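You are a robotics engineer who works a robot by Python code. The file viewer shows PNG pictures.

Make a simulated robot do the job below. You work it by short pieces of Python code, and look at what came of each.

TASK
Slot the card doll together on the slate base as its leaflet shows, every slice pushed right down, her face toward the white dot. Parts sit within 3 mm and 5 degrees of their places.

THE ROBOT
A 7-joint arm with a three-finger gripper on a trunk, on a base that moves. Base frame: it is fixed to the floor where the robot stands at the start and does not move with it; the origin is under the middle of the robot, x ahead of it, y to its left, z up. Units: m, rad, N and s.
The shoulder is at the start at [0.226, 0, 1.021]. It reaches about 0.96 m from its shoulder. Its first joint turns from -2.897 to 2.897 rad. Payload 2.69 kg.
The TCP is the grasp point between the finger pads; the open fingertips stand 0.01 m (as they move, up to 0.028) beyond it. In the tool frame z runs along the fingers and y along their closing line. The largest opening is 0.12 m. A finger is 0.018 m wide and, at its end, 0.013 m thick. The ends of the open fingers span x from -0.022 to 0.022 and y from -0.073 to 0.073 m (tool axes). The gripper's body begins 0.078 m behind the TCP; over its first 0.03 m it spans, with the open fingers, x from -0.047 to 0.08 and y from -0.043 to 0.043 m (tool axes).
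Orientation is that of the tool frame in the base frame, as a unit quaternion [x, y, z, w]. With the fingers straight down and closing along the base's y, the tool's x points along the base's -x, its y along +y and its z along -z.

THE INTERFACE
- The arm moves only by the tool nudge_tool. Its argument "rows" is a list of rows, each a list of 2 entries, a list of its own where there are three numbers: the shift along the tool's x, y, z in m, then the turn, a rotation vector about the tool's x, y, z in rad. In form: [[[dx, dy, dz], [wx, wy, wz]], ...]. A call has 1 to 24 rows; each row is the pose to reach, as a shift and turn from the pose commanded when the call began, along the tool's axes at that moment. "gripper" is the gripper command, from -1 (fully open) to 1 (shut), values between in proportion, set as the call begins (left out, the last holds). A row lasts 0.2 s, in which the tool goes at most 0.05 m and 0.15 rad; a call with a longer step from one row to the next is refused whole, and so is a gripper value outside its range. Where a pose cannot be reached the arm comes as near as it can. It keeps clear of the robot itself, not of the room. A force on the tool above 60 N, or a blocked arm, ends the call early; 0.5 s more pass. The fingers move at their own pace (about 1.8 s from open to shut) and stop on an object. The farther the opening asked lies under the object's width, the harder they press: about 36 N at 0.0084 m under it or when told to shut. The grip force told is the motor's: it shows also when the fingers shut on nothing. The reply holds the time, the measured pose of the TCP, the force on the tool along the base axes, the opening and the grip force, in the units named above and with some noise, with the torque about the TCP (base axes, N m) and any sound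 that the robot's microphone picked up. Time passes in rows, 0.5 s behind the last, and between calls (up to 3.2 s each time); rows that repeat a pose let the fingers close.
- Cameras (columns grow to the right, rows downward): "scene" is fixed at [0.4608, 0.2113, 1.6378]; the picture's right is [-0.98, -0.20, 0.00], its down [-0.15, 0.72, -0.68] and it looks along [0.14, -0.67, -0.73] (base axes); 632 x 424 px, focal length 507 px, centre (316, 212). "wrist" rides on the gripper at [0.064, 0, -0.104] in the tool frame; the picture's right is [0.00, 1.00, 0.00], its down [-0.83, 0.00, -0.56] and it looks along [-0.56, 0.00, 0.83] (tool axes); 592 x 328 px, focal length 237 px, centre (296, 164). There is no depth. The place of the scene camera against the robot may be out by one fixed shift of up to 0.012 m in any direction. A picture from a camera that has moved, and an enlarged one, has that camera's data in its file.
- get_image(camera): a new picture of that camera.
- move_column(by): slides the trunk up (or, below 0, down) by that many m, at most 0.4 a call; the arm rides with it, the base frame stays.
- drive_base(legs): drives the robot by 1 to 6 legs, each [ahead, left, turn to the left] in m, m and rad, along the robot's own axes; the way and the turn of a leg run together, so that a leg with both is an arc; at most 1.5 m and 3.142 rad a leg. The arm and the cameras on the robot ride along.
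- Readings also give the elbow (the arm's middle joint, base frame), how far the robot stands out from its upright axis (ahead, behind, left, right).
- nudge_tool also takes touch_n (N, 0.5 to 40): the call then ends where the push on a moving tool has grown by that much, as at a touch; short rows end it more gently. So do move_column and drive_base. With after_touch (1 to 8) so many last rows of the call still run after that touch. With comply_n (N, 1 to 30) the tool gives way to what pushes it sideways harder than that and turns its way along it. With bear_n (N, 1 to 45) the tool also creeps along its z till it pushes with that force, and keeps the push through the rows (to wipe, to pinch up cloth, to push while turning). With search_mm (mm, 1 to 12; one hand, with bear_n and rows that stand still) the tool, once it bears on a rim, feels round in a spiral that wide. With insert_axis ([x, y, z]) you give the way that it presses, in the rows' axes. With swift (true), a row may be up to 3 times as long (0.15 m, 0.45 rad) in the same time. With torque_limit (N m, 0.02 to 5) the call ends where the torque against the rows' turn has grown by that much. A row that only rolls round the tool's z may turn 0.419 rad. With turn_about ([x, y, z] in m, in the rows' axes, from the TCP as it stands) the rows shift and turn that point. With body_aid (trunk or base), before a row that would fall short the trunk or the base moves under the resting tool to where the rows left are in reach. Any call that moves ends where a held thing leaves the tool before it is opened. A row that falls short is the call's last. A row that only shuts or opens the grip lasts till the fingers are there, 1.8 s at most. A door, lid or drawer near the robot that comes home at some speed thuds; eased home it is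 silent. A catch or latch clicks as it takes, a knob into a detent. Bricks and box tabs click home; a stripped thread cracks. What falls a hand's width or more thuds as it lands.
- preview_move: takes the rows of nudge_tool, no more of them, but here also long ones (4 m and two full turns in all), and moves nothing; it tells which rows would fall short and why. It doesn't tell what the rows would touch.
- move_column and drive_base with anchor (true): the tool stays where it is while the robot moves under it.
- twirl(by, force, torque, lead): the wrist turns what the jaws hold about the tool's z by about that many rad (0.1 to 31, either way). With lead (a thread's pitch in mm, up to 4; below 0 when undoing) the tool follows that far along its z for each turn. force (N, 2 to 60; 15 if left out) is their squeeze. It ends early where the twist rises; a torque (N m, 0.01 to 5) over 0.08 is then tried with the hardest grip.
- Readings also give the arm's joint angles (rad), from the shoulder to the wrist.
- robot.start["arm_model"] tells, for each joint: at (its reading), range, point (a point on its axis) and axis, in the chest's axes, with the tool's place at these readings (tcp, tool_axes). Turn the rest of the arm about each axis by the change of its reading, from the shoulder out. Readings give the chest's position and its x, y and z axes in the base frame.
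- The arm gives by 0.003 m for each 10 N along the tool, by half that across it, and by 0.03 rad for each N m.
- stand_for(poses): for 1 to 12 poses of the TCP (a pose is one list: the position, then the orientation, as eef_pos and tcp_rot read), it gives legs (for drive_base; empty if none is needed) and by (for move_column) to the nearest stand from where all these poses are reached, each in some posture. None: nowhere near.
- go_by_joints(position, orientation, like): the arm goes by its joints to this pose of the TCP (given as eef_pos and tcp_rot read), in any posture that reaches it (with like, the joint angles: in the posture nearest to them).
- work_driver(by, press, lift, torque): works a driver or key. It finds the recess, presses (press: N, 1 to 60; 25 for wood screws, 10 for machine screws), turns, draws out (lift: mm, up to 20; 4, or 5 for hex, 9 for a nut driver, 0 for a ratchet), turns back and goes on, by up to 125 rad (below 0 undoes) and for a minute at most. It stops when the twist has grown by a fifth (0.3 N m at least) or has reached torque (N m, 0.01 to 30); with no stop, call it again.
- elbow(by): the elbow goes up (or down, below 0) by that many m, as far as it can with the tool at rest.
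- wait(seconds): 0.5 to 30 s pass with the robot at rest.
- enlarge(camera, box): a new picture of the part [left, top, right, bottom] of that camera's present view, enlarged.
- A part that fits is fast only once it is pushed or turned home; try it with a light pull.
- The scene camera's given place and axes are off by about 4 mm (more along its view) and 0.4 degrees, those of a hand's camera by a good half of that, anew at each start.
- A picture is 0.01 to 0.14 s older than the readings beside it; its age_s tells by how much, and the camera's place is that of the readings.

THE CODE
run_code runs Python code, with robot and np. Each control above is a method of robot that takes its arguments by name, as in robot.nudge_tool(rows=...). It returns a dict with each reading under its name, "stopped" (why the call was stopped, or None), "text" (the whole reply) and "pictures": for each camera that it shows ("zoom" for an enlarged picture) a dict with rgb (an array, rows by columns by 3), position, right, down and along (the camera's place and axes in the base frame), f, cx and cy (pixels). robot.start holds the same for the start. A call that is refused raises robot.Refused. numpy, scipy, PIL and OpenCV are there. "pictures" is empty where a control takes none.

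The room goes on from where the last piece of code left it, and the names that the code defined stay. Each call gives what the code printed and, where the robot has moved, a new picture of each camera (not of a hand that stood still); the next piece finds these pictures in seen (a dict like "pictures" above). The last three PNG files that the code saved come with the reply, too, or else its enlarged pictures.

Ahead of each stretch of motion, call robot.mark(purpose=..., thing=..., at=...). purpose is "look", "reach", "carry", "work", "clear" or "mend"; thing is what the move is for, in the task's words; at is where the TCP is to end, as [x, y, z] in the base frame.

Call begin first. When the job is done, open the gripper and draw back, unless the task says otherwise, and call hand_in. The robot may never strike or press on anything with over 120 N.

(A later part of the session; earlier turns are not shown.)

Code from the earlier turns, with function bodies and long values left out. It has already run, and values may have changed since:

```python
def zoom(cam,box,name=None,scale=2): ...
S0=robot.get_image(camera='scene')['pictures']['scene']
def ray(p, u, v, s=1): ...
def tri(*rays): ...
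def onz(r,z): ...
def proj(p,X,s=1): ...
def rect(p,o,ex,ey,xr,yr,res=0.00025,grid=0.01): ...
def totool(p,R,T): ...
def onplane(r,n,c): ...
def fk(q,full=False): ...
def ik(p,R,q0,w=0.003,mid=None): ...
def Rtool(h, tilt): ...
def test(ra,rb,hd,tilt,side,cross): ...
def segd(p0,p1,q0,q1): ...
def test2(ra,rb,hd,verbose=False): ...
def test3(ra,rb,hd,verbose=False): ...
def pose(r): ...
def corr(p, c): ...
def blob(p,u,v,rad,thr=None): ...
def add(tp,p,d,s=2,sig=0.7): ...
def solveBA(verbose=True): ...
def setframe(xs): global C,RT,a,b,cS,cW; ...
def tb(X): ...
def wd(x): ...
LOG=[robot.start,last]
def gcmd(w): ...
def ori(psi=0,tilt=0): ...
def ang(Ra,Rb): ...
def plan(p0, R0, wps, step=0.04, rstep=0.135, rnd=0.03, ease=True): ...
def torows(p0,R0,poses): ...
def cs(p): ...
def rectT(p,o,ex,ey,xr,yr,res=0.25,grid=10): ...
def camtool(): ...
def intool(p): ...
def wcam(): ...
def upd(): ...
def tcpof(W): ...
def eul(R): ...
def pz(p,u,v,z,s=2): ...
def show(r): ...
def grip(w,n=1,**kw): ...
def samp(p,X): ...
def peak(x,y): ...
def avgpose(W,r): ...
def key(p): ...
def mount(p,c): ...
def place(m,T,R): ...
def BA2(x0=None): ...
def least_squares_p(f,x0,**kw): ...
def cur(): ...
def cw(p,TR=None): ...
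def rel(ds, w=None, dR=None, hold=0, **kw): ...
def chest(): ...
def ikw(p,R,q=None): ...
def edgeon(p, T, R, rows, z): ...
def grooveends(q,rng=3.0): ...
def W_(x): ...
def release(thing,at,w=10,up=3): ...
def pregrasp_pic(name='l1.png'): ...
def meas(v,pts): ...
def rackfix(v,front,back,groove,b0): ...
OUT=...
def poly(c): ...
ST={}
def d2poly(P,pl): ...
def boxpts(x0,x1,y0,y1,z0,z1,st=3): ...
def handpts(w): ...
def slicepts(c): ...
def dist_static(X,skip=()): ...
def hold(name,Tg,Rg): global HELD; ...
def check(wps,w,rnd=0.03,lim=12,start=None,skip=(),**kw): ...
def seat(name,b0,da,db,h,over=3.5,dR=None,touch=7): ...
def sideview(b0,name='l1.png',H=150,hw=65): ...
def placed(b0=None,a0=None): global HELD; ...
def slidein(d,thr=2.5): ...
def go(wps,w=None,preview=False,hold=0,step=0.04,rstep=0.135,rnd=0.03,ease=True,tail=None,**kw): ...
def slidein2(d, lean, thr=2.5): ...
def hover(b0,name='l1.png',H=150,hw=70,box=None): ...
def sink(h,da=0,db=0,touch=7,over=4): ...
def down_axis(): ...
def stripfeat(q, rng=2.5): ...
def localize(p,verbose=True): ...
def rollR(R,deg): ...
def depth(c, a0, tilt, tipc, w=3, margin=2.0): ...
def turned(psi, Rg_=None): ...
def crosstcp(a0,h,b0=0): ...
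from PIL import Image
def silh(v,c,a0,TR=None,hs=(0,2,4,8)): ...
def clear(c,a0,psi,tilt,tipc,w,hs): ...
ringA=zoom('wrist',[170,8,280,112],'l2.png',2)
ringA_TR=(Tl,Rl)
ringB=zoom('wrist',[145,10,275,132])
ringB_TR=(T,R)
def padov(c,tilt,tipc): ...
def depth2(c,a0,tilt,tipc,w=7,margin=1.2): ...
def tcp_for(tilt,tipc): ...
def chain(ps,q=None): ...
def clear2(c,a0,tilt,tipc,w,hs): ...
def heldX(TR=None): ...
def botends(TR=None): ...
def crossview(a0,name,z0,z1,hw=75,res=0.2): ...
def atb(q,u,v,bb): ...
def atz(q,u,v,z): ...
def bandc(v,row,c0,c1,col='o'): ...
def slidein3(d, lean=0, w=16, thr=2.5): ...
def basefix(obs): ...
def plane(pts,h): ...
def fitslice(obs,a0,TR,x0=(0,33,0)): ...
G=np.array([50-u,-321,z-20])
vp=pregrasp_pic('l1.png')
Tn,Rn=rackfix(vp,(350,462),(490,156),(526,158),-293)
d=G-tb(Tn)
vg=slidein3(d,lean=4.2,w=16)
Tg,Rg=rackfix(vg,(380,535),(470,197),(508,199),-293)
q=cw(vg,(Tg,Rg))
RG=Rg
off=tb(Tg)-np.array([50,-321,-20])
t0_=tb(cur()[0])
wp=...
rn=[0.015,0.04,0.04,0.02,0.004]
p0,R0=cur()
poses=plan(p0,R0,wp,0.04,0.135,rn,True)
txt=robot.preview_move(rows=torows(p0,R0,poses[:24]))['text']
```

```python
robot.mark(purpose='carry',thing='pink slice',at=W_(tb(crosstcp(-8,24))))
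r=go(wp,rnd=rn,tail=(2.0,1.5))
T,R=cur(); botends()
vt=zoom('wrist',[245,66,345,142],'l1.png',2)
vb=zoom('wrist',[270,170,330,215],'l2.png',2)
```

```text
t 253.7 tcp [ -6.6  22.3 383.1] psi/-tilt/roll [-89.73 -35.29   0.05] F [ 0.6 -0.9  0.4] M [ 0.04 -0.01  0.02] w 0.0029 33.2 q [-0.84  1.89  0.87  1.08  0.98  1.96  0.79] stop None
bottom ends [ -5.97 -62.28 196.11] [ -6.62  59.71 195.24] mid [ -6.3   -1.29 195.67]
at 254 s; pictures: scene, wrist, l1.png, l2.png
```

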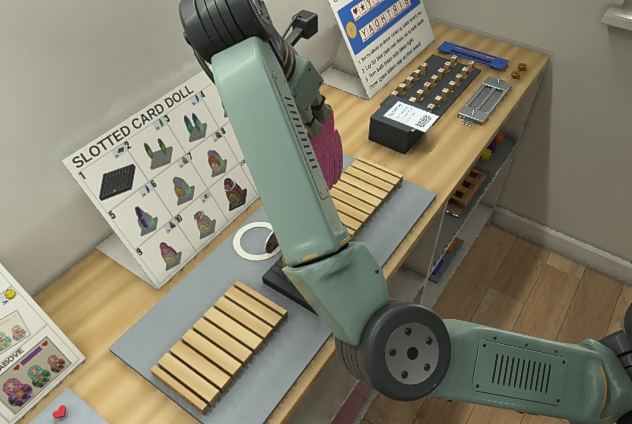

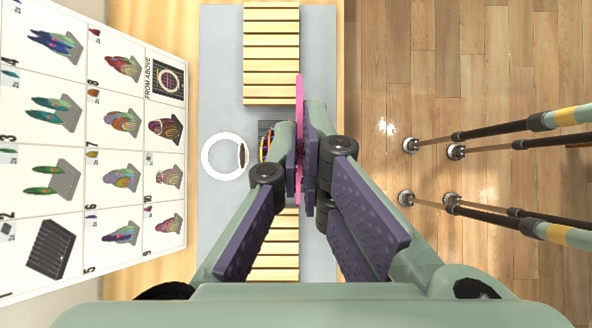

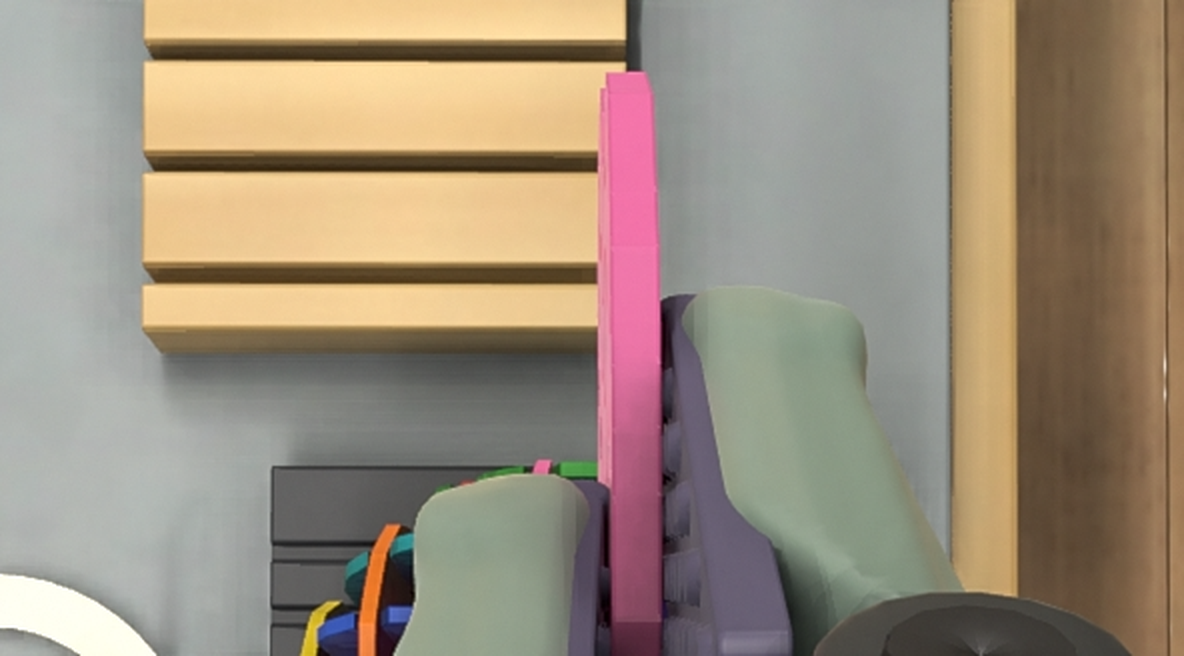

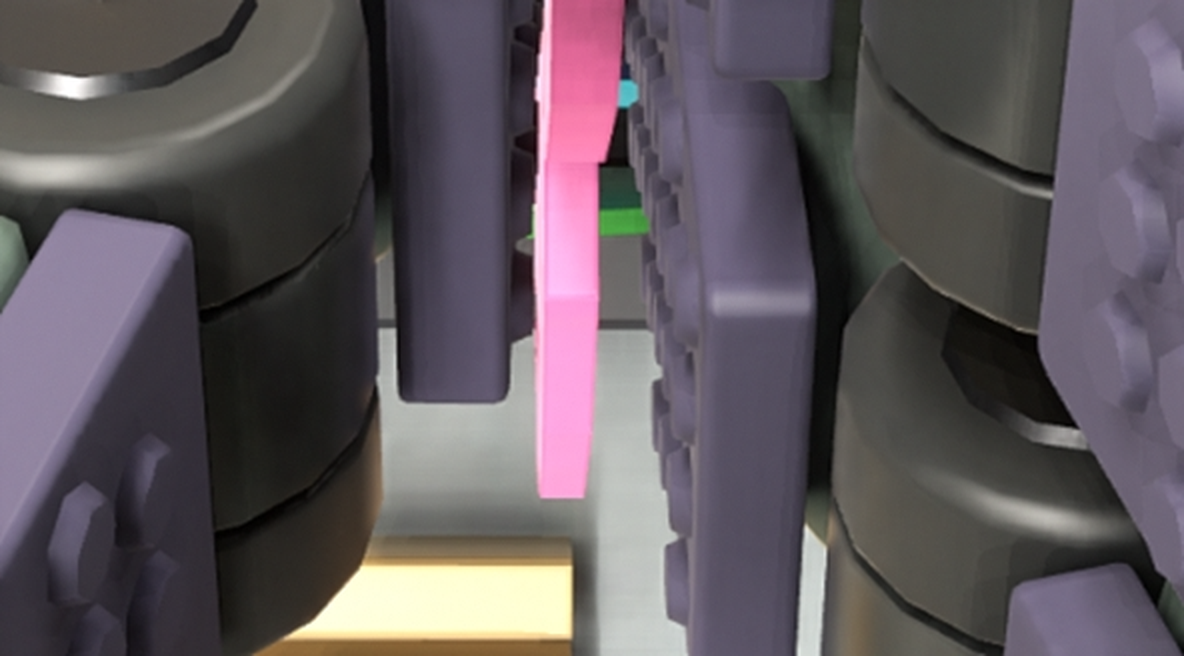

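```python
TRf=basefix([(vt,272,466,77.65,-77.65),(vt,470,466,None,-77.65),(vb,450,329,None,77.65)])
e0,e1=botends(TRf); h=(e0[2]+e1[2])/2
q1,q2=cw(vt,TRf),cw(vb,TRf); print('seated pink',pz(q1,543,462,99.6).round(2),'orange',pz(q1,393,526,99.6).round(2),'rack',pz(q1,626,30,1).round(2))
pts=[pz(q1,627,72,h+150),pz(q1,634,247,h+183),pz(q1,637,622,h+184),pz(q2,574,295,h+119.5),pz(q2,563,497,h+62)]
print(np.round(pts,2)); plane(pts,h); print(tb(TRf[0]),eul(TRf[1]))
```

```text
fix [ 0.05  0.29 -0.07  0.02 -0.   -0.01] res [-0.    0.08 -0.1   0.  ]
bottom ends [ -5.92 -61.94 196.01] [ -6.55  60.05 195.19] mid [ -6.23  -0.95 195.6 ]
seated pink [  7.35 -57.65  99.6 ] orange [ 37.26 -44.7   99.6 ] rack [ -10.08 -187.05    1.  ]
[[ -6.25 -36.51 345.6 ]
 [ -6.33 -11.99 378.6 ]
 [ -6.58  11.82 379.6 ]
 [ -6.69  45.34 315.1 ]
 [ -6.66  64.78 257.6 ]]
a at bottom centre -6.22  yaw(far end to +a) 0.33 deg  lean(top to +a) -0.08 deg res [ 0.03 -0.07  0.03  0.04 -0.03]
[ -6.5162  22.6154 383.0107] [-89.7354 -35.2695   0.0594]
at 254 s; pictures: none, as the robot has not moved
```

```python
robot.mark(purpose='work',thing='pink slice',at=W_(tb(crosstcp(-8,24))))
zs=[0.5,3,7,14,26,45,65,85,100,115,130,145,160,167,171]
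r=rel([[-2.0,0.0,-z] for z in zs],dR=[[0.22,0,-0.3]]*len(zs),touch_n=3)
T,R=cur(); botends()
v=zoom('wrist',[200,50,400,250],'l1.png',2)
```

```text
t 261.2 tcp [ -9.5  22.2 212.3] psi/-tilt/roll [-90.49 -34.97   0.42] F [ 1.  -1.   0.8] M [-0.17 -0.05  0.07] w 0.0029 33.3 q [-1.06  1.65  1.09  1.52  1.01  1.66  0.84] stop None
bottom ends [ -8.71 -61.4   24.82] [-8.17 60.6  24.63] mid [-8.44 -0.4  24.73]
at 261 s; pictures: scene, wrist, l1.png
```

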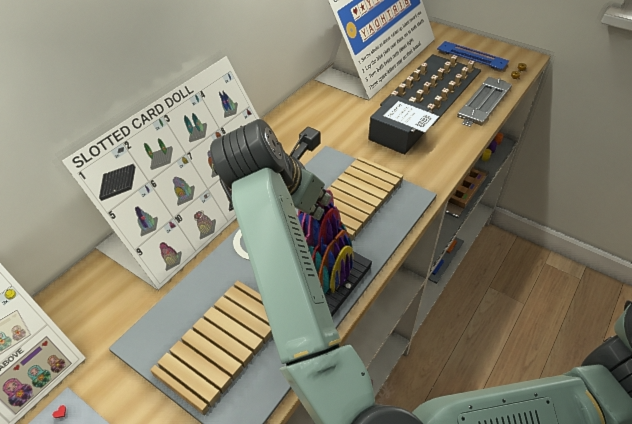

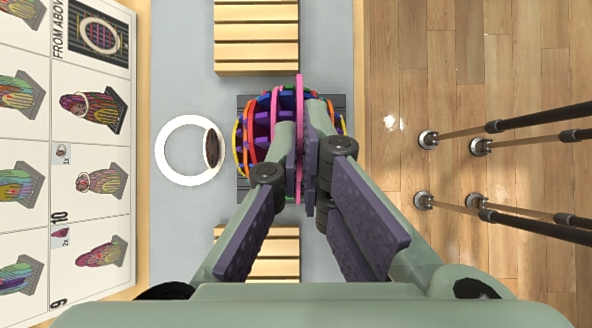

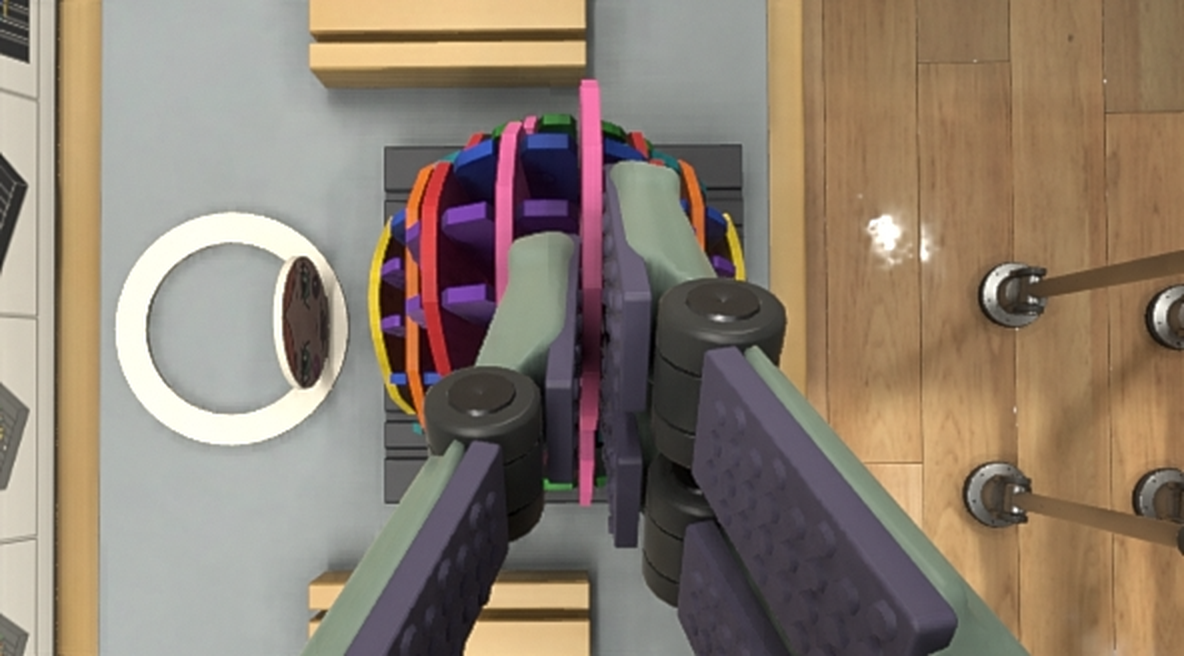

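```python
robot.mark(purpose='clear',thing='pink slice',at=W_(tb(cur()[0])+[0.5,0,1]))
r=rel([[0.4,0,0],[0.8,0,1.0]],w=8)
T,R=cur(); v=zoom('wrist',[240,70,360,220],'l1.png',2)
silh(v,'pink',-8.4,hs=(0,2,4,8,16))
s=crossview(-8,'l2.png',-10,200,res=0.25)
ringC=zoom('wrist',[145,105,235,195]); ringC_TR=(T,R)
```

```text
t 262.1 tcp [ -9.3  23.3 211.9] psi/-tilt/roll [-90.28 -34.53   0.01] F [-1.4 -0.9  0.3] M [ 0.03 -0.01  0.  ] w 0.008 0.1 q [-1.05  1.66  1.09  1.52  1.01  1.67  0.84] stop None
0 [577.3  61.9] [ -8. -60.  84.] [579.8 564.9] [-8. 67. 50.]
2 [577.3  59. ] [ -8. -60.  86.] [579.8 565.9] [-8. 67. 52.]
4 [577.3  56.1] [ -8. -60.  88.] [579.9 566.9] [-8. 67. 54.]
8 [577.4  50.1] [ -8. -60.  92.] [579.9 569. ] [-8. 67. 58.]
16 [580.4  33.6] [ -8. -33. 174.] [580.1 573.3] [-8. 67. 66.]
at 262 s; pictures: scene, wrist, l1.png, l2.png
```

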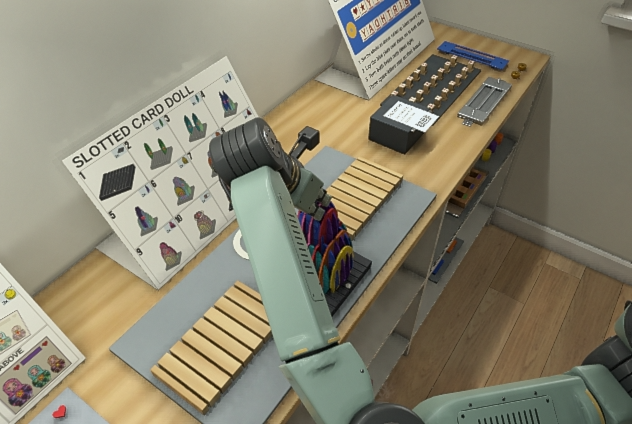

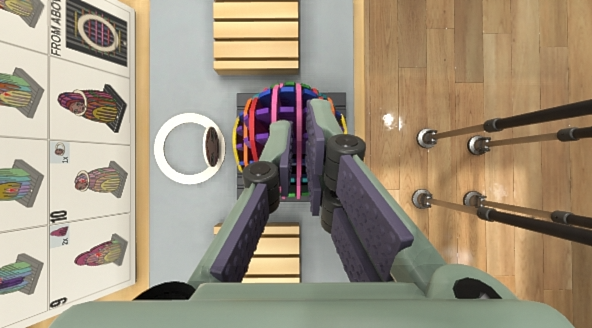

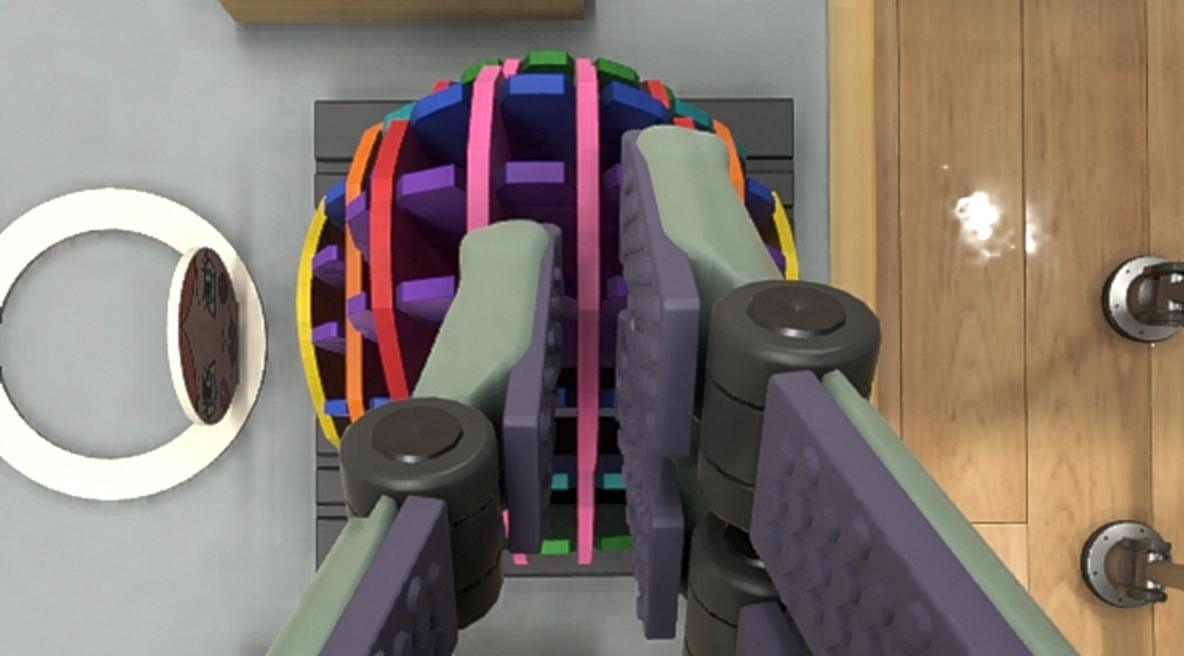

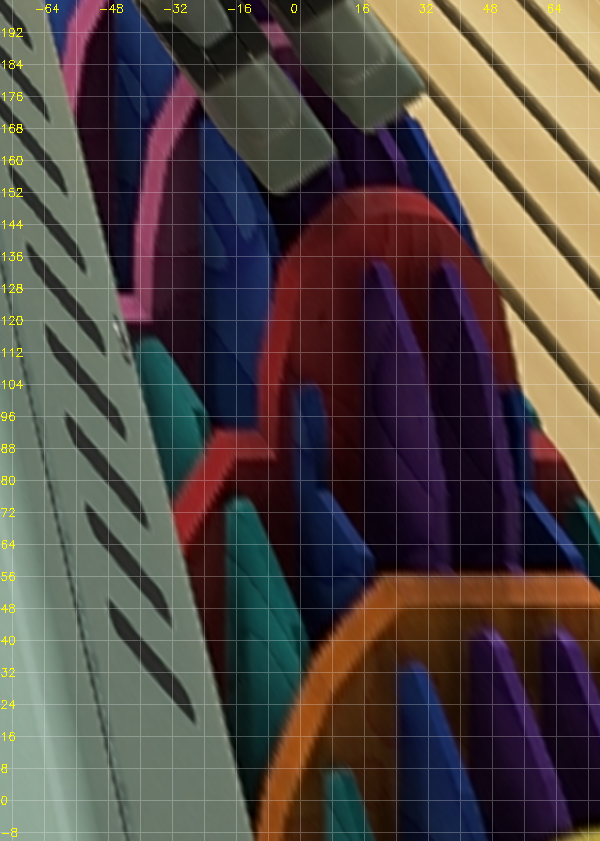

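```python
placed(a0=-8)
TRf=basefix([(v,315,100,77.65,-77.65),(v,793,99,-77.65,-77.65),(v,316,576,77.65,77.65)]); ringC_TR=TRf
sR=zoom('scene',[228,212,292,268])
ims=[]
for pic in (cw(ringA,ringA_TR),cw(ringB,ringB_TR),cw(ringC,ringC_TR),cs(sR)):
    ims.append(rectT(pic,[0,0,-16.5],[0,-1,0],[1,0,0],(-65,65),(85,215),0.25,10))
Image.fromarray(np.vstack([np.hstack([i[:520,:520] for i in ims[:2]]),np.hstack([i[:520,:520] for i in ims[2:]])])).save('l1.png')
Image.fromarray(sR['rgb']).resize((1264,848),Image.LANCZOS).save('l2.png')
Image.fromarray(ringC['rgb']).resize((1184,656),Image.LANCZOS).save('l3.png')
```

```text
fix [ 0.87 -0.02  1.02  0.   -0.02  0.14] res [ 0.18  0.07 -0.28  0.33  0.05 -0.4 ]
at 262 s; pictures: l1.png, l2.png, l3.png
```

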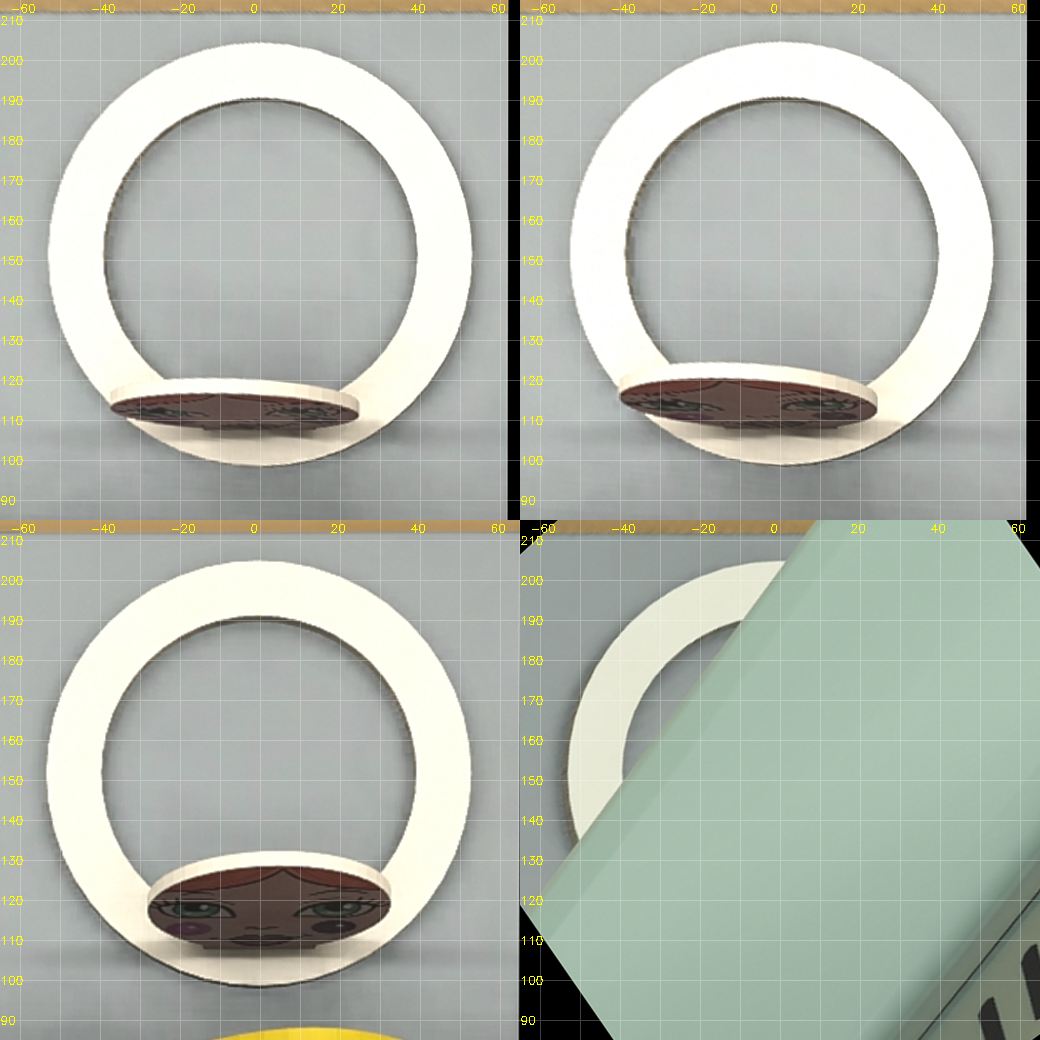

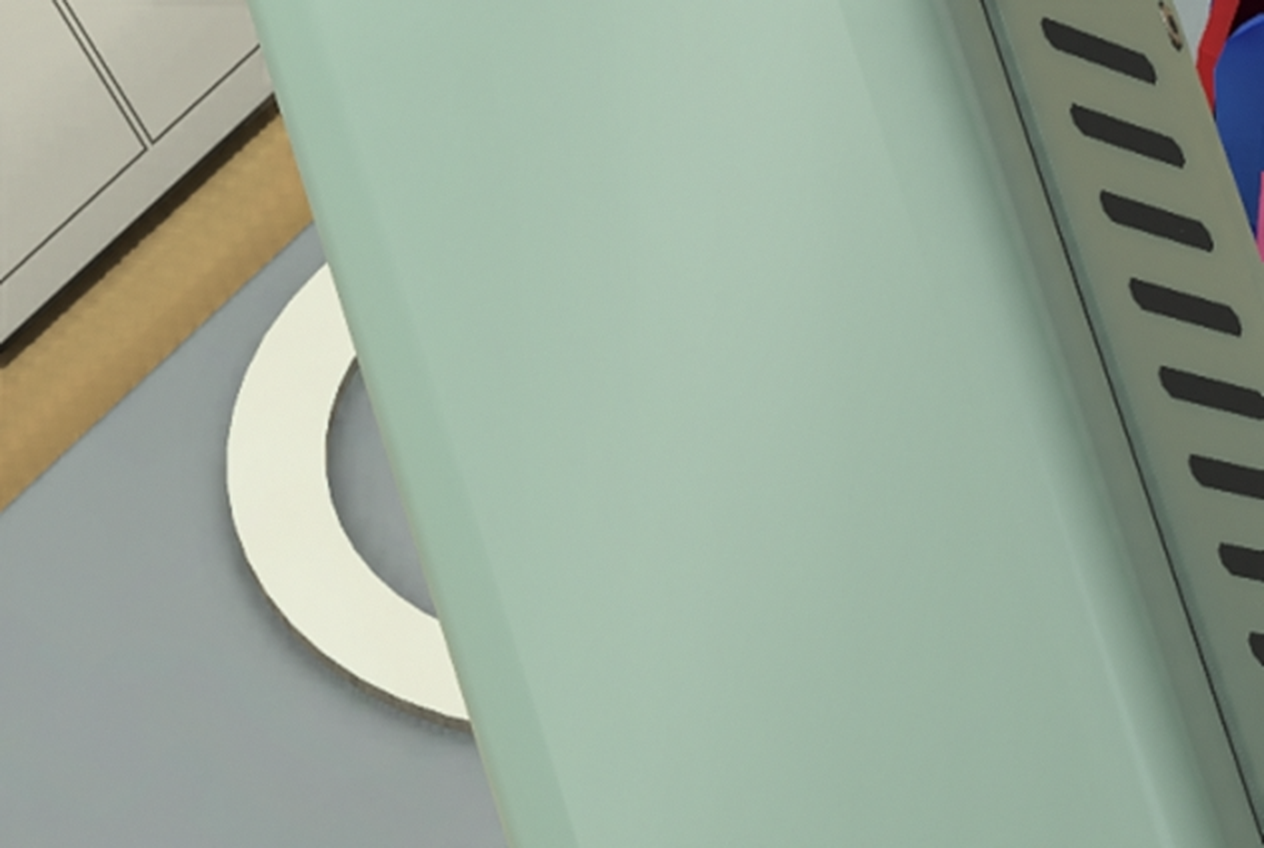

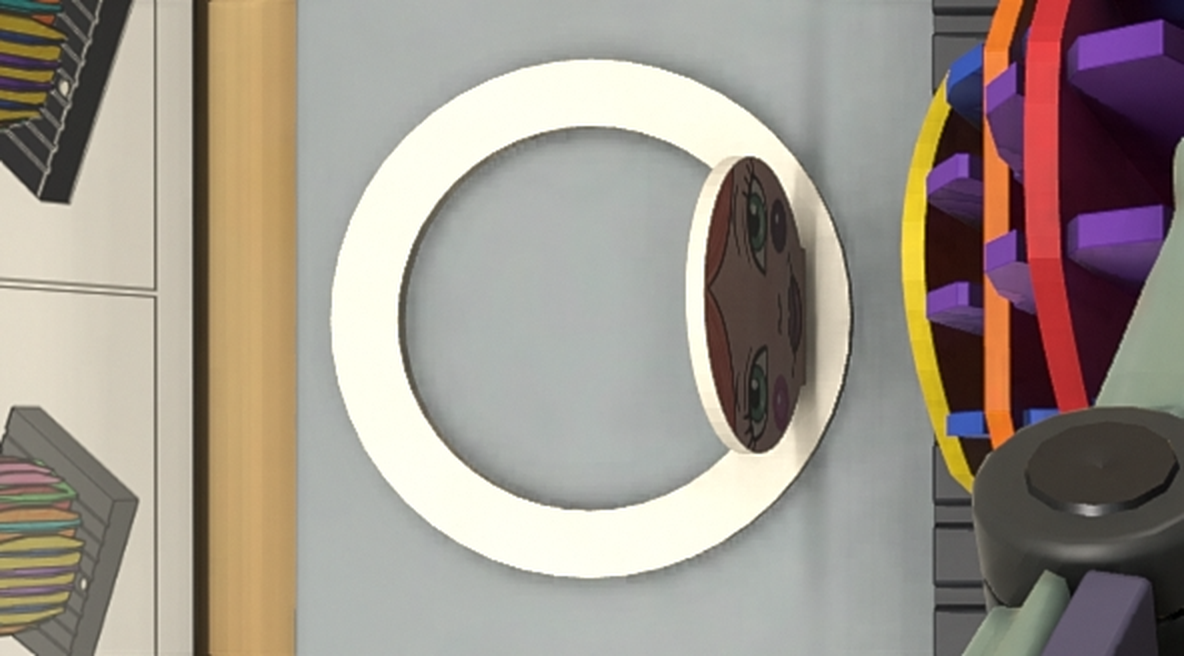

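```python
ims=[rectT(pic,[107.6,0,0],[0,-1,0],[0,0,1],(-40,40),(-25,55),0.16,5) for pic in (cw(ringB,ringB_TR),cw(ringC,ringC_TR))]
ims.append(rectT(cw(vg,(Tg,Rg)),[107.6,0,0],[0,-1,0],[0,0,1],(-40,40),(-25,55),0.16,5)*0)
try:
    ims[2]=rectT(cs(S0),[107.6,0,0],[0,-1,0],[0,0,1],(-40,40),(-25,55),0.16,5)
except Exception as e: print(e)
Image.fromarray(np.hstack([i[:500,:500] for i in ims])).save('l1.png')
q=cw(ringC,ringC_TR); print('cam',tb(q['position']))
print('foot ends',pz(q,806,250,-16.5).round(2),pz(q,805,384,-16.5).round(2))
for zz in (36,38,40,42): print(zz,pz(q,706,290,zz).round(2),pz(q,686,290,zz).round(2))
```

```text
cam [ -6.1297  27.7956 336.3486]
foot ends [107.79 -13.37 -16.5 ] [108.01  14.05 -16.5 ]
36 [108.25  -0.34  36.  ] [111.73  -0.36  36.  ]
38 [107.49  -0.15  38.  ] [110.95  -0.17  38.  ]
40 [106.73   0.03  40.  ] [110.16   0.02  40.  ]
42 [105.97   0.22  42.  ] [109.38   0.21  42.  ]
at 262 s; pictures: l1.png
```

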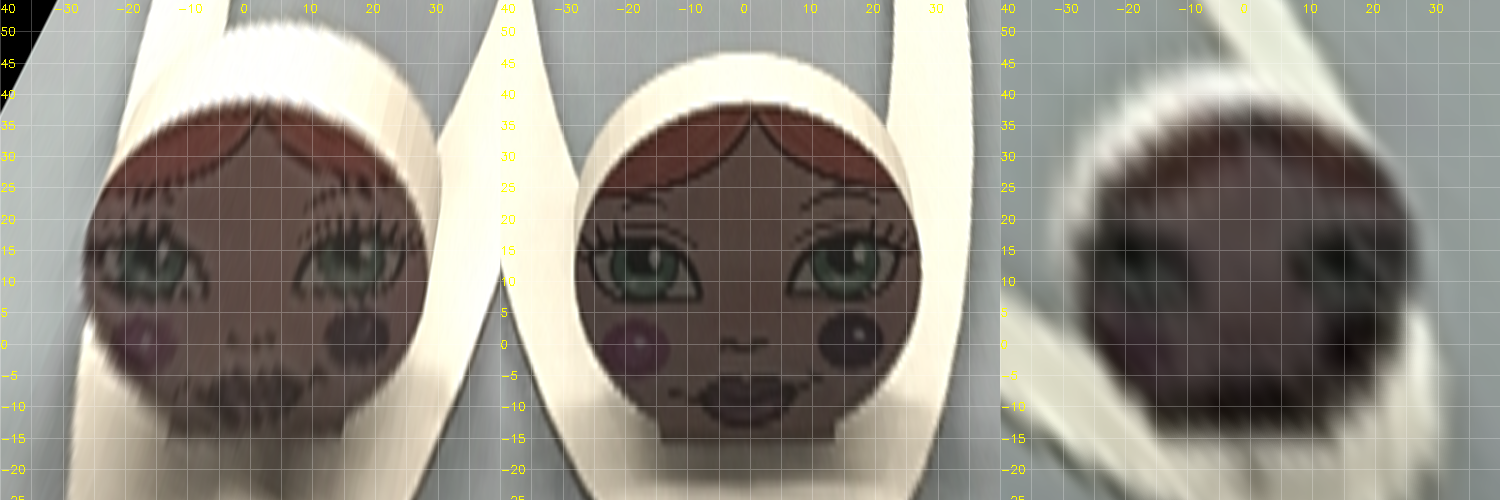

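```python
th_=np.radians(np.linspace(-60,88,16)); OUT['disc']=[(14,122.5)]+[(27.7*np.cos(t),148.5+27.7*np.sin(t)) for t in th_]
def clr(a0,tilt,tipc,w,h):
    R=RT.T@ori(-90,tilt); tcp=np.array([a0,tipc[0],tipc[1]])-23.5*R[:,2]; H=handpts(w); H=H[H[:,2]>-75]@R.T+tcp
    d=dist_static(H+[0,0,h]); return {k:round(v,1) for k,v in d.items() if v<2.5}
for tilt,tc in((0,(0,165)),(0,(0,168)),(35,(18.5,154)),(45,(17.5,156)),(45,(18.5,154)),(55,(16.5,158)),(55,(17,155)),(65,(15.5,158)),(70,(15,156))):
    print(tilt,tc,padov('disc',tilt,tc),'shut',[(h,clr(-42.65,tilt,tc,3,h)) for h in (0,3)],'open',[(h,clr(-42.65,tilt,tc,6.5,h)) for h in (0,3,6,10,14)])
```

```text
0 (0, 165) [156, 101, 101] shut [(0, {'purple2': -0.5, 'purple1': -0.5, 'red1': 2.3}), (3, {'purple2': -0.5, 'purple1': -0.5, 'red1': 2.3})] open [(0, {'purple2': -0.5, 'purple1': -0.5, 'red1': 0.6}), (3, {'purple2': -0.5, 'purple1': -0.5, 'red1': 0.6}), (6, {'purple2': -0.5, 'purple1': -0.5, 'red1': 0.6}), (10, {'purple2': 0.7, 'purple1': 0.7, 'red1': 0.6}), (14, {'red1': 0.6})]
0 (0, 168) [108, 56, 56] shut [(0, {'purple2': -0.5, 'purple1': -0.5, 'red1': 2.3}), (3, {'purple2': 0.4, 'purple1': 0.4, 'red1': 2.3})] open [(0, {'purple2': -0.5, 'purple1': -0.5, 'red1': 0.6}), (3, {'purple2': -0.5, 'purple1': -0.5, 'red1': 0.6}), (6, {'purple2': 0.2, 'purple1': 0.2, 'red1': 0.6}), (10, {'purple2': 2.3, 'purple1': 2.3, 'red1': 0.6}), (14, {})]
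35 (18.5, 154) [131, 176, 15] shut [(0, {'blue2': 1.3, 'purple2': 1.6, 'red1': 2.4}), (3, {'blue2': 2.4, 'purple2': 1.6, 'red1': 2.4})] open [(0, {'blue2': 0.1, 'purple2': 1.4, 'red1': 0.6}), (3, {'blue2': 0.6, 'purple2': 1.4, 'red1': 0.6}), (6, {'blue2': 1.6, 'purple2': 1.4, 'red1': 0.6}), (10, {'purple2': 1.4, 'red1': 0.6}), (14, {'purple2': 1.4, 'red1': 0.6})]
45 (17.5, 156) [122, 127, 29] shut [(0, {'blue2': 1.6, 'purple2': 1.6, 'red1': 2.3}), (3, {'purple2': 1.6, 'red1': 2.3})] open [(0, {'blue2': -0.2, 'purple2': 1.3, 'red1': 0.6}), (3, {'blue2': 0.8, 'purple2': 1.3, 'red1': 0.6}), (6, {'blue2': 1.9, 'purple2': 1.3, 'red1': 0.6}), (10, {'purple2': 1.3, 'red1': 0.6}), (14, {'purple2': 2.0, 'red1': 1.1})]
45 (18.5, 154) [122, 145, 20] shut [(0, {'blue2': 0.9, 'red1': 2.3}), (3, {'blue2': 1.9, 'red1': 2.3})] open [(0, {'blue2': -0.9, 'purple2': 2.3, 'red1': 0.6}), (3, {'blue2': 0.2, 'purple2': 2.3, 'red1': 0.6}), (6, {'blue2': 1.2, 'purple2': 2.3, 'red1': 0.6}), (10, {'purple2': 2.3, 'red1': 0.6}), (14, {'purple2': 2.4, 'red1': 0.6})]
55 (16.5, 158) [117, 75, 52] shut [(0, {'blue2': 2.1, 'purple2': 1.8, 'red1': 2.3}), (3, {'purple2': 1.8, 'red1': 2.3})] open [(0, {'blue2': 0.8, 'purple2': 1.5, 'red1': 0.6}), (3, {'blue2': 1.7, 'purple2': 1.5, 'red1': 0.6}), (6, {'purple2': 1.5, 'red1': 0.6}), (10, {'purple2': 1.8, 'red1': 0.6}), (14, {'red1': 1.6})]
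55 (17, 155) [132, 115, 47] shut [(0, {'blue2': 0.9, 'purple2': 2.3, 'red1': 2.3}), (3, {'blue2': 1.9, 'purple2': 2.3, 'red1': 2.3})] open [(0, {'blue2': -0.3, 'purple2': 2.0, 'red1': 0.6}), (3, {'blue2': 0.7, 'purple2': 2.0, 'red1': 0.6}), (6, {'blue2': 1.4, 'purple2': 2.0, 'red1': 0.6}), (10, {'purple2': 2.0, 'red1': 0.6}), (14, {'purple2': 2.5, 'red1': 0.6})]
65 (15.5, 158) [130, 60, 91] shut [(0, {'blue2': 2.1, 'purple2': 2.2, 'red1': 2.3}), (3, {'purple2': 2.2, 'red1': 2.3})] open [(0, {'blue2': 0.8, 'purple2': 1.8, 'red1': 0.6}), (3, {'blue2': 1.7, 'purple2': 1.8, 'red1': 0.6}), (6, {'purple2': 1.8, 'red1': 0.6}), (10, {'purple2': 2.3, 'red1': 0.6}), (14, {'red1': 0.6})]
70 (15, 156) [153, 81, 114] shut [(0, {'blue2': 1.5, 'purple2': 2.4, 'red1': 2.3}), (3, {'purple2': 2.4, 'red1': 2.3})] open [(0, {'blue2': -0.1, 'purple2': 2.0, 'red1': 0.6}), (3, {'blue2': 0.9, 'purple2': 2.0, 'red1': 0.6}), (6, {'blue2': 1.9, 'purple2': 2.0, 'red1': 0.6}), (10, {'purple2': 2.1, 'red1': 0.6}), (14, {'red1': 0.6})]
at 262 s; pictures: none, as the robot has not moved
```

```python
TC=(16.5,157); TILT=55; u,z=tcp_for(TILT,TC); Rq=ori(-90,TILT); zt_=RT.T@Rq[:,2]
G=np.array([109.4,u,z-119.5-19]); PG=G-zt_*30; print(G,PG,padov('disc',TILT,TC),clr(-42.65,TILT,TC,3,0),clr(-42.65,TILT,TC,6.5,0))
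t0_=tb(cur()[0])
wp=[(wd(t0_+[0,14,20]),ori(-90,35)),(wd([75,70,222]),ori(-90,45)),(wd([109.4,82,120]),Rq),(wd(PG+[0,8,14]),Rq),(wd(PG),Rq)]
rn=[0.012,0.05,0.03,0.01]
check(wp+[(wd(G),Rq)],8,rn+[0.001],lim=30)
chain([(tb(p_),R_) for p_,R_ in wp]+[(G,Rq),(G+[0,0,160],Rq),([30,u,z+85],Rq),([-42.65,u,z+80],Rq),([-42.65,u,z],Rq)])
```

```text
[109.4     35.7501  31.979 ] [109.4     60.3246  49.1863] [123, 90, 53] {'blue2': 1.8, 'purple2': 1.8, 'red1': 2.3} {'blue2': 0.4, 'purple2': 1.5, 'red1': 0.6}
  near ('hand', 'blue2') (11.2, [-9.0, 27.0, 217.0])
  near ('hand', 'purple2') (9.8, [-9.0, 27.0, 217.0])
  near ('hand', 'purple1') (18.8, [-9.0, 27.0, 217.0])
  near ('hand', 'red2') (24.4, [-9.0, 27.0, 217.0])
  near ('hand', 'red1') (19.4, [-9.0, 27.0, 217.0])
  near ('hand', 'pink2') (9.2, [-9.0, 27.0, 217.0])
  near ('hand', 'pink1') (9.3, [-9.0, 27.0, 217.0])
  near ('hand', 'yellow1') (27.6, [109.0, 36.0, 32.0])
[ -9.  37. 232.] [-1.1   1.77  1.17  1.47  0.88  1.63  0.91] 0.0001 0.38
[ 75.  70. 222.] [-0.94  1.77  1.31  1.02  0.76  1.66  1.2 ] 0.0001 0.35
[109.  82. 120.] [-0.9   1.68  1.59  0.88  0.52  1.55  1.48] 0.0 0.46
[109.  68.  63.] [-0.91  1.61  1.62  0.94  0.55  1.46  1.52] 0.0 0.55
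[109.  60.  49.] [-0.91  1.59  1.63  0.96  0.56  1.43  1.52] 0.0 0.57
[109.  36.  32.] [-0.9   1.57  1.65  1.02  0.57  1.37  1.51] 0.0 0.59
[109.  36. 192.] [-0.86  1.7   1.38  0.92  0.64  1.57  1.29] 0.0 0.44
[ 30.  36. 255.] [-1.06  1.69  1.19  1.28  0.68  1.55  1.05] 0.0 0.46
[-43.  36. 250.] [-1.25  1.65  1.15  1.59  0.65  1.47  0.96] 0.0 0.52
[-43.  36. 170.] [-1.29  1.53  1.25  1.68  0.74  1.4   1.02] 0.0 0.61
at 262 s; pictures: none, as the robot has not moved
```

```python
robot.mark(purpose='reach',thing='ring with the face',at=W_(G))
r=go(wp,rnd=rn)
vp=pregrasp_pic('l1.png')
s=zoom('scene',[200,150,380,330],'l2.png',2)
```

```text
t 264.3 tcp [109.   58.3  48.2] psi/-tilt/roll [-90.44 -55.15   0.58] F [0.1 0.2 1.1] M [-0.01  0.02  0.01] w 0.008 0.0 q [-0.87  1.34  1.14  0.98  1.06  1.61  1.35] stop None
at 264 s; pictures: scene, wrist, l1.png, l2.png
```

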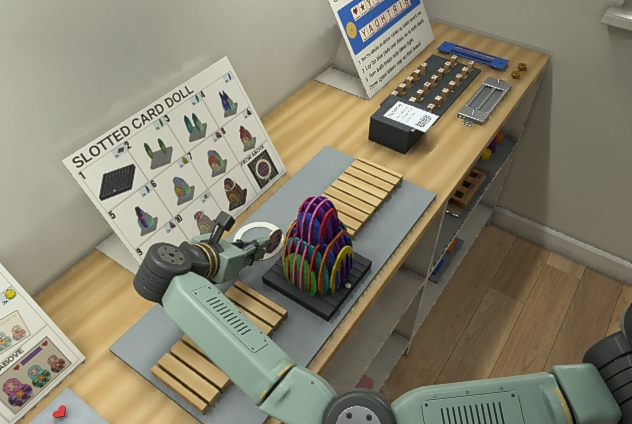

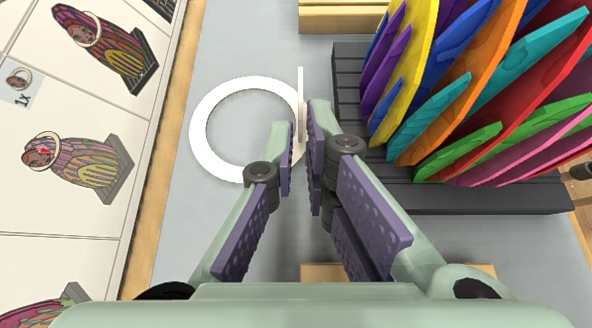

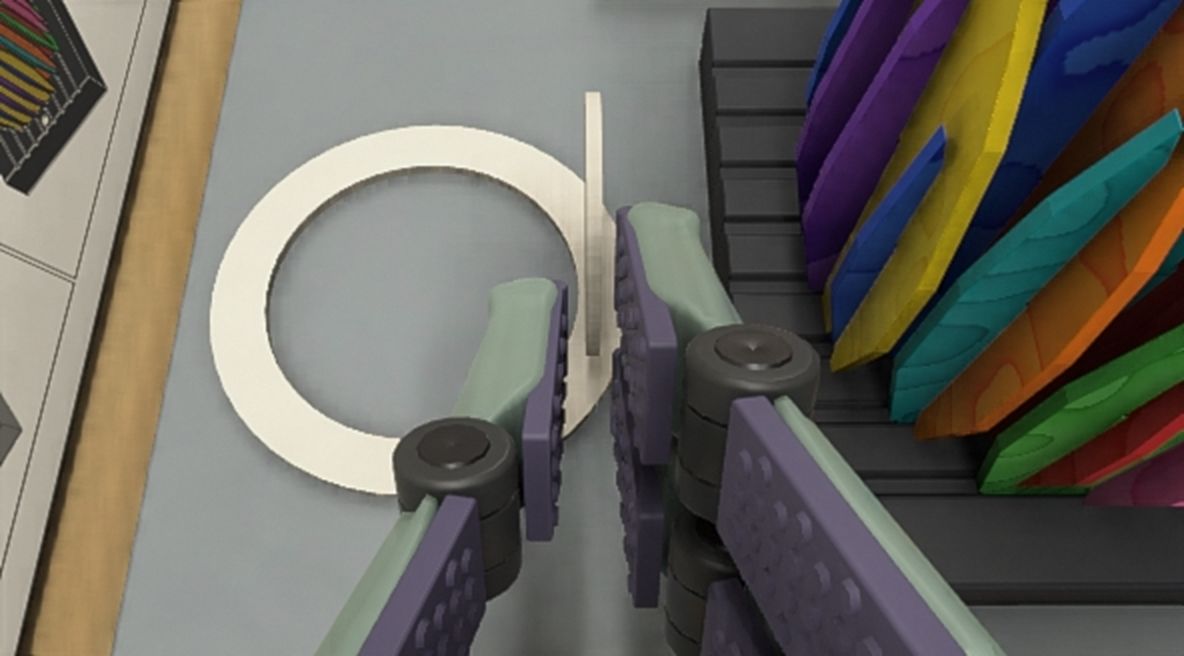

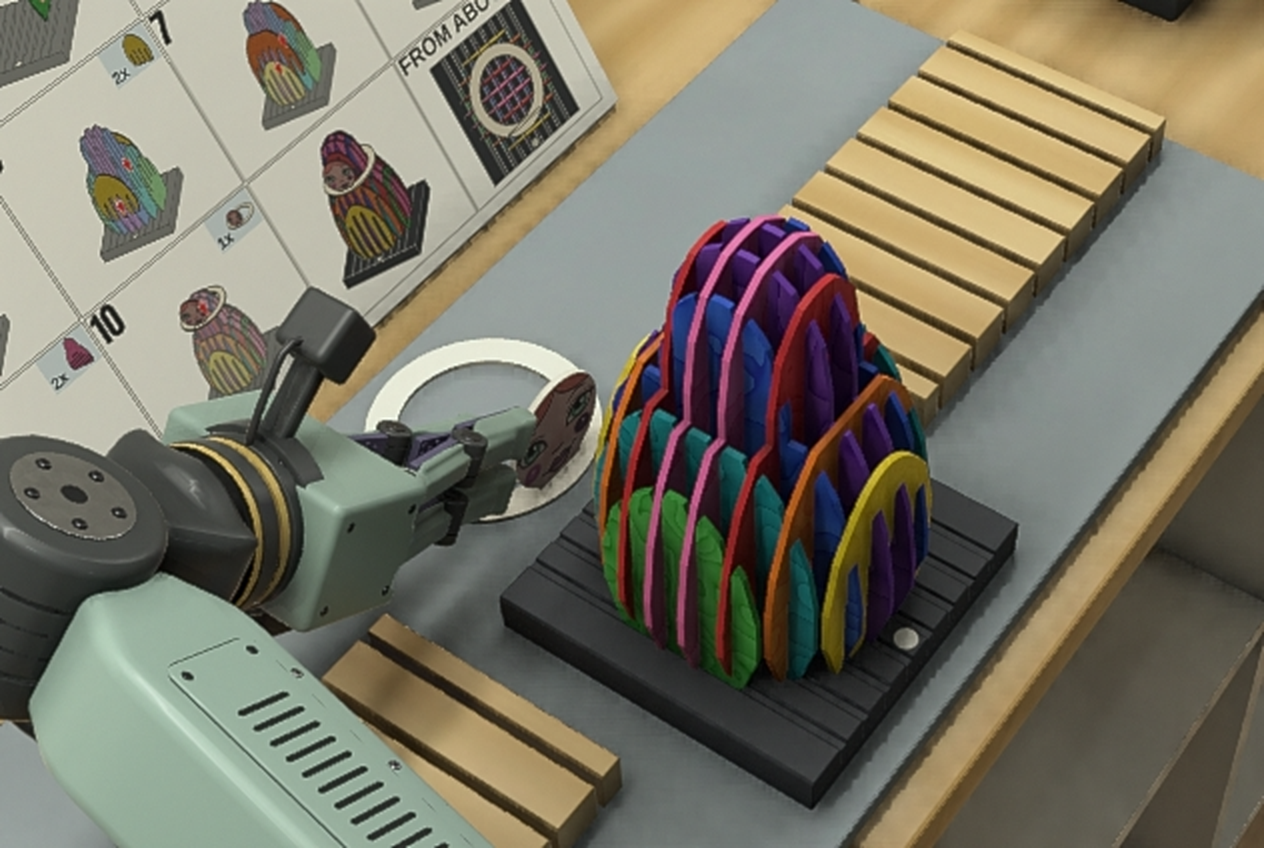

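```python
print('elbow',tb(LOG[-1]['elbow']).round(0))
TRf=basefix([(vp,709,9,77.65,-77.65),(vp,1000,603,None,77.65),(vp,731,250,77.65,None)])
q=cw(vp,TRf); print(tb(TRf[0]),eul(TRf[1]),tb(q['position']))
tt=np.radians(np.arange(0,360,2.))
X=np.c_[0*tt+109.4,27.7*np.cos(tt),10+27.7*np.sin(tt)]; uv=proj(q,wd(X),2); i0,i1=uv[:,1].argmin(),uv[:,1].argmax(); print(uv[i0],X[i0],uv[i1],X[i1])
print(pz(q,593.5,93,X[i0,2]).round(2),pz(q,593,355,X[i1,2]).round(2))
Image.fromarray(rectT(q,[0,0,-16],[0,-1,0],[1,0,0],(-65,65),(85,215),0.2,5)).save('l1.png')
```

```text
elbow [-248.  254.  125.]
fix [ 1.27 -2.27 -0.74 -0.   -0.01 -0.01] res [ 0.28 -0.05  0.2  -0.36]
[110.2626  56.0136  47.428 ] [-90.4557 -55.1549   0.5904] [111.8922 103.7447 161.3272]
[592.877  100.0996] [109.4    -19.9257  29.242 ] [592.8731 363.869 ] [109.4     24.8966  -2.1429]
[109.26 -21.79  29.24] [109.35  22.72  -2.14]
at 264 s; pictures: l1.png
```

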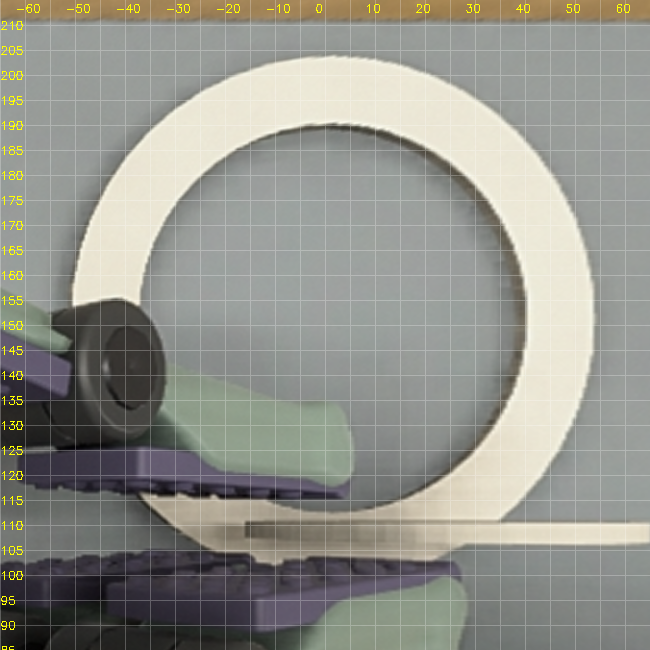

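```python
d=np.array([-0.8,-22.3,-16.0])
r=rel([list(d*s) for s in (0.2,0.55,0.87,1.0)],dR=[[0,0.2,0]]*4,w=14)
T,R=cur(); vq=pregrasp_pic('l1.png')
s=zoom('scene',[228,205,300,275],'l2.png',2)
```

```text
t 265.5 tcp [109.2  35.5  33.3] psi/-tilt/roll [-90.34 -55.21   0.5 ] F [-0.2  0.5  0.2] M [-0.02 -0.04 -0.05] w 0.0139 0.0 q [-0.86  1.31  1.15  1.03  1.08  1.56  1.32] stop None
at 266 s; pictures: scene, wrist, l1.png, l2.png
```

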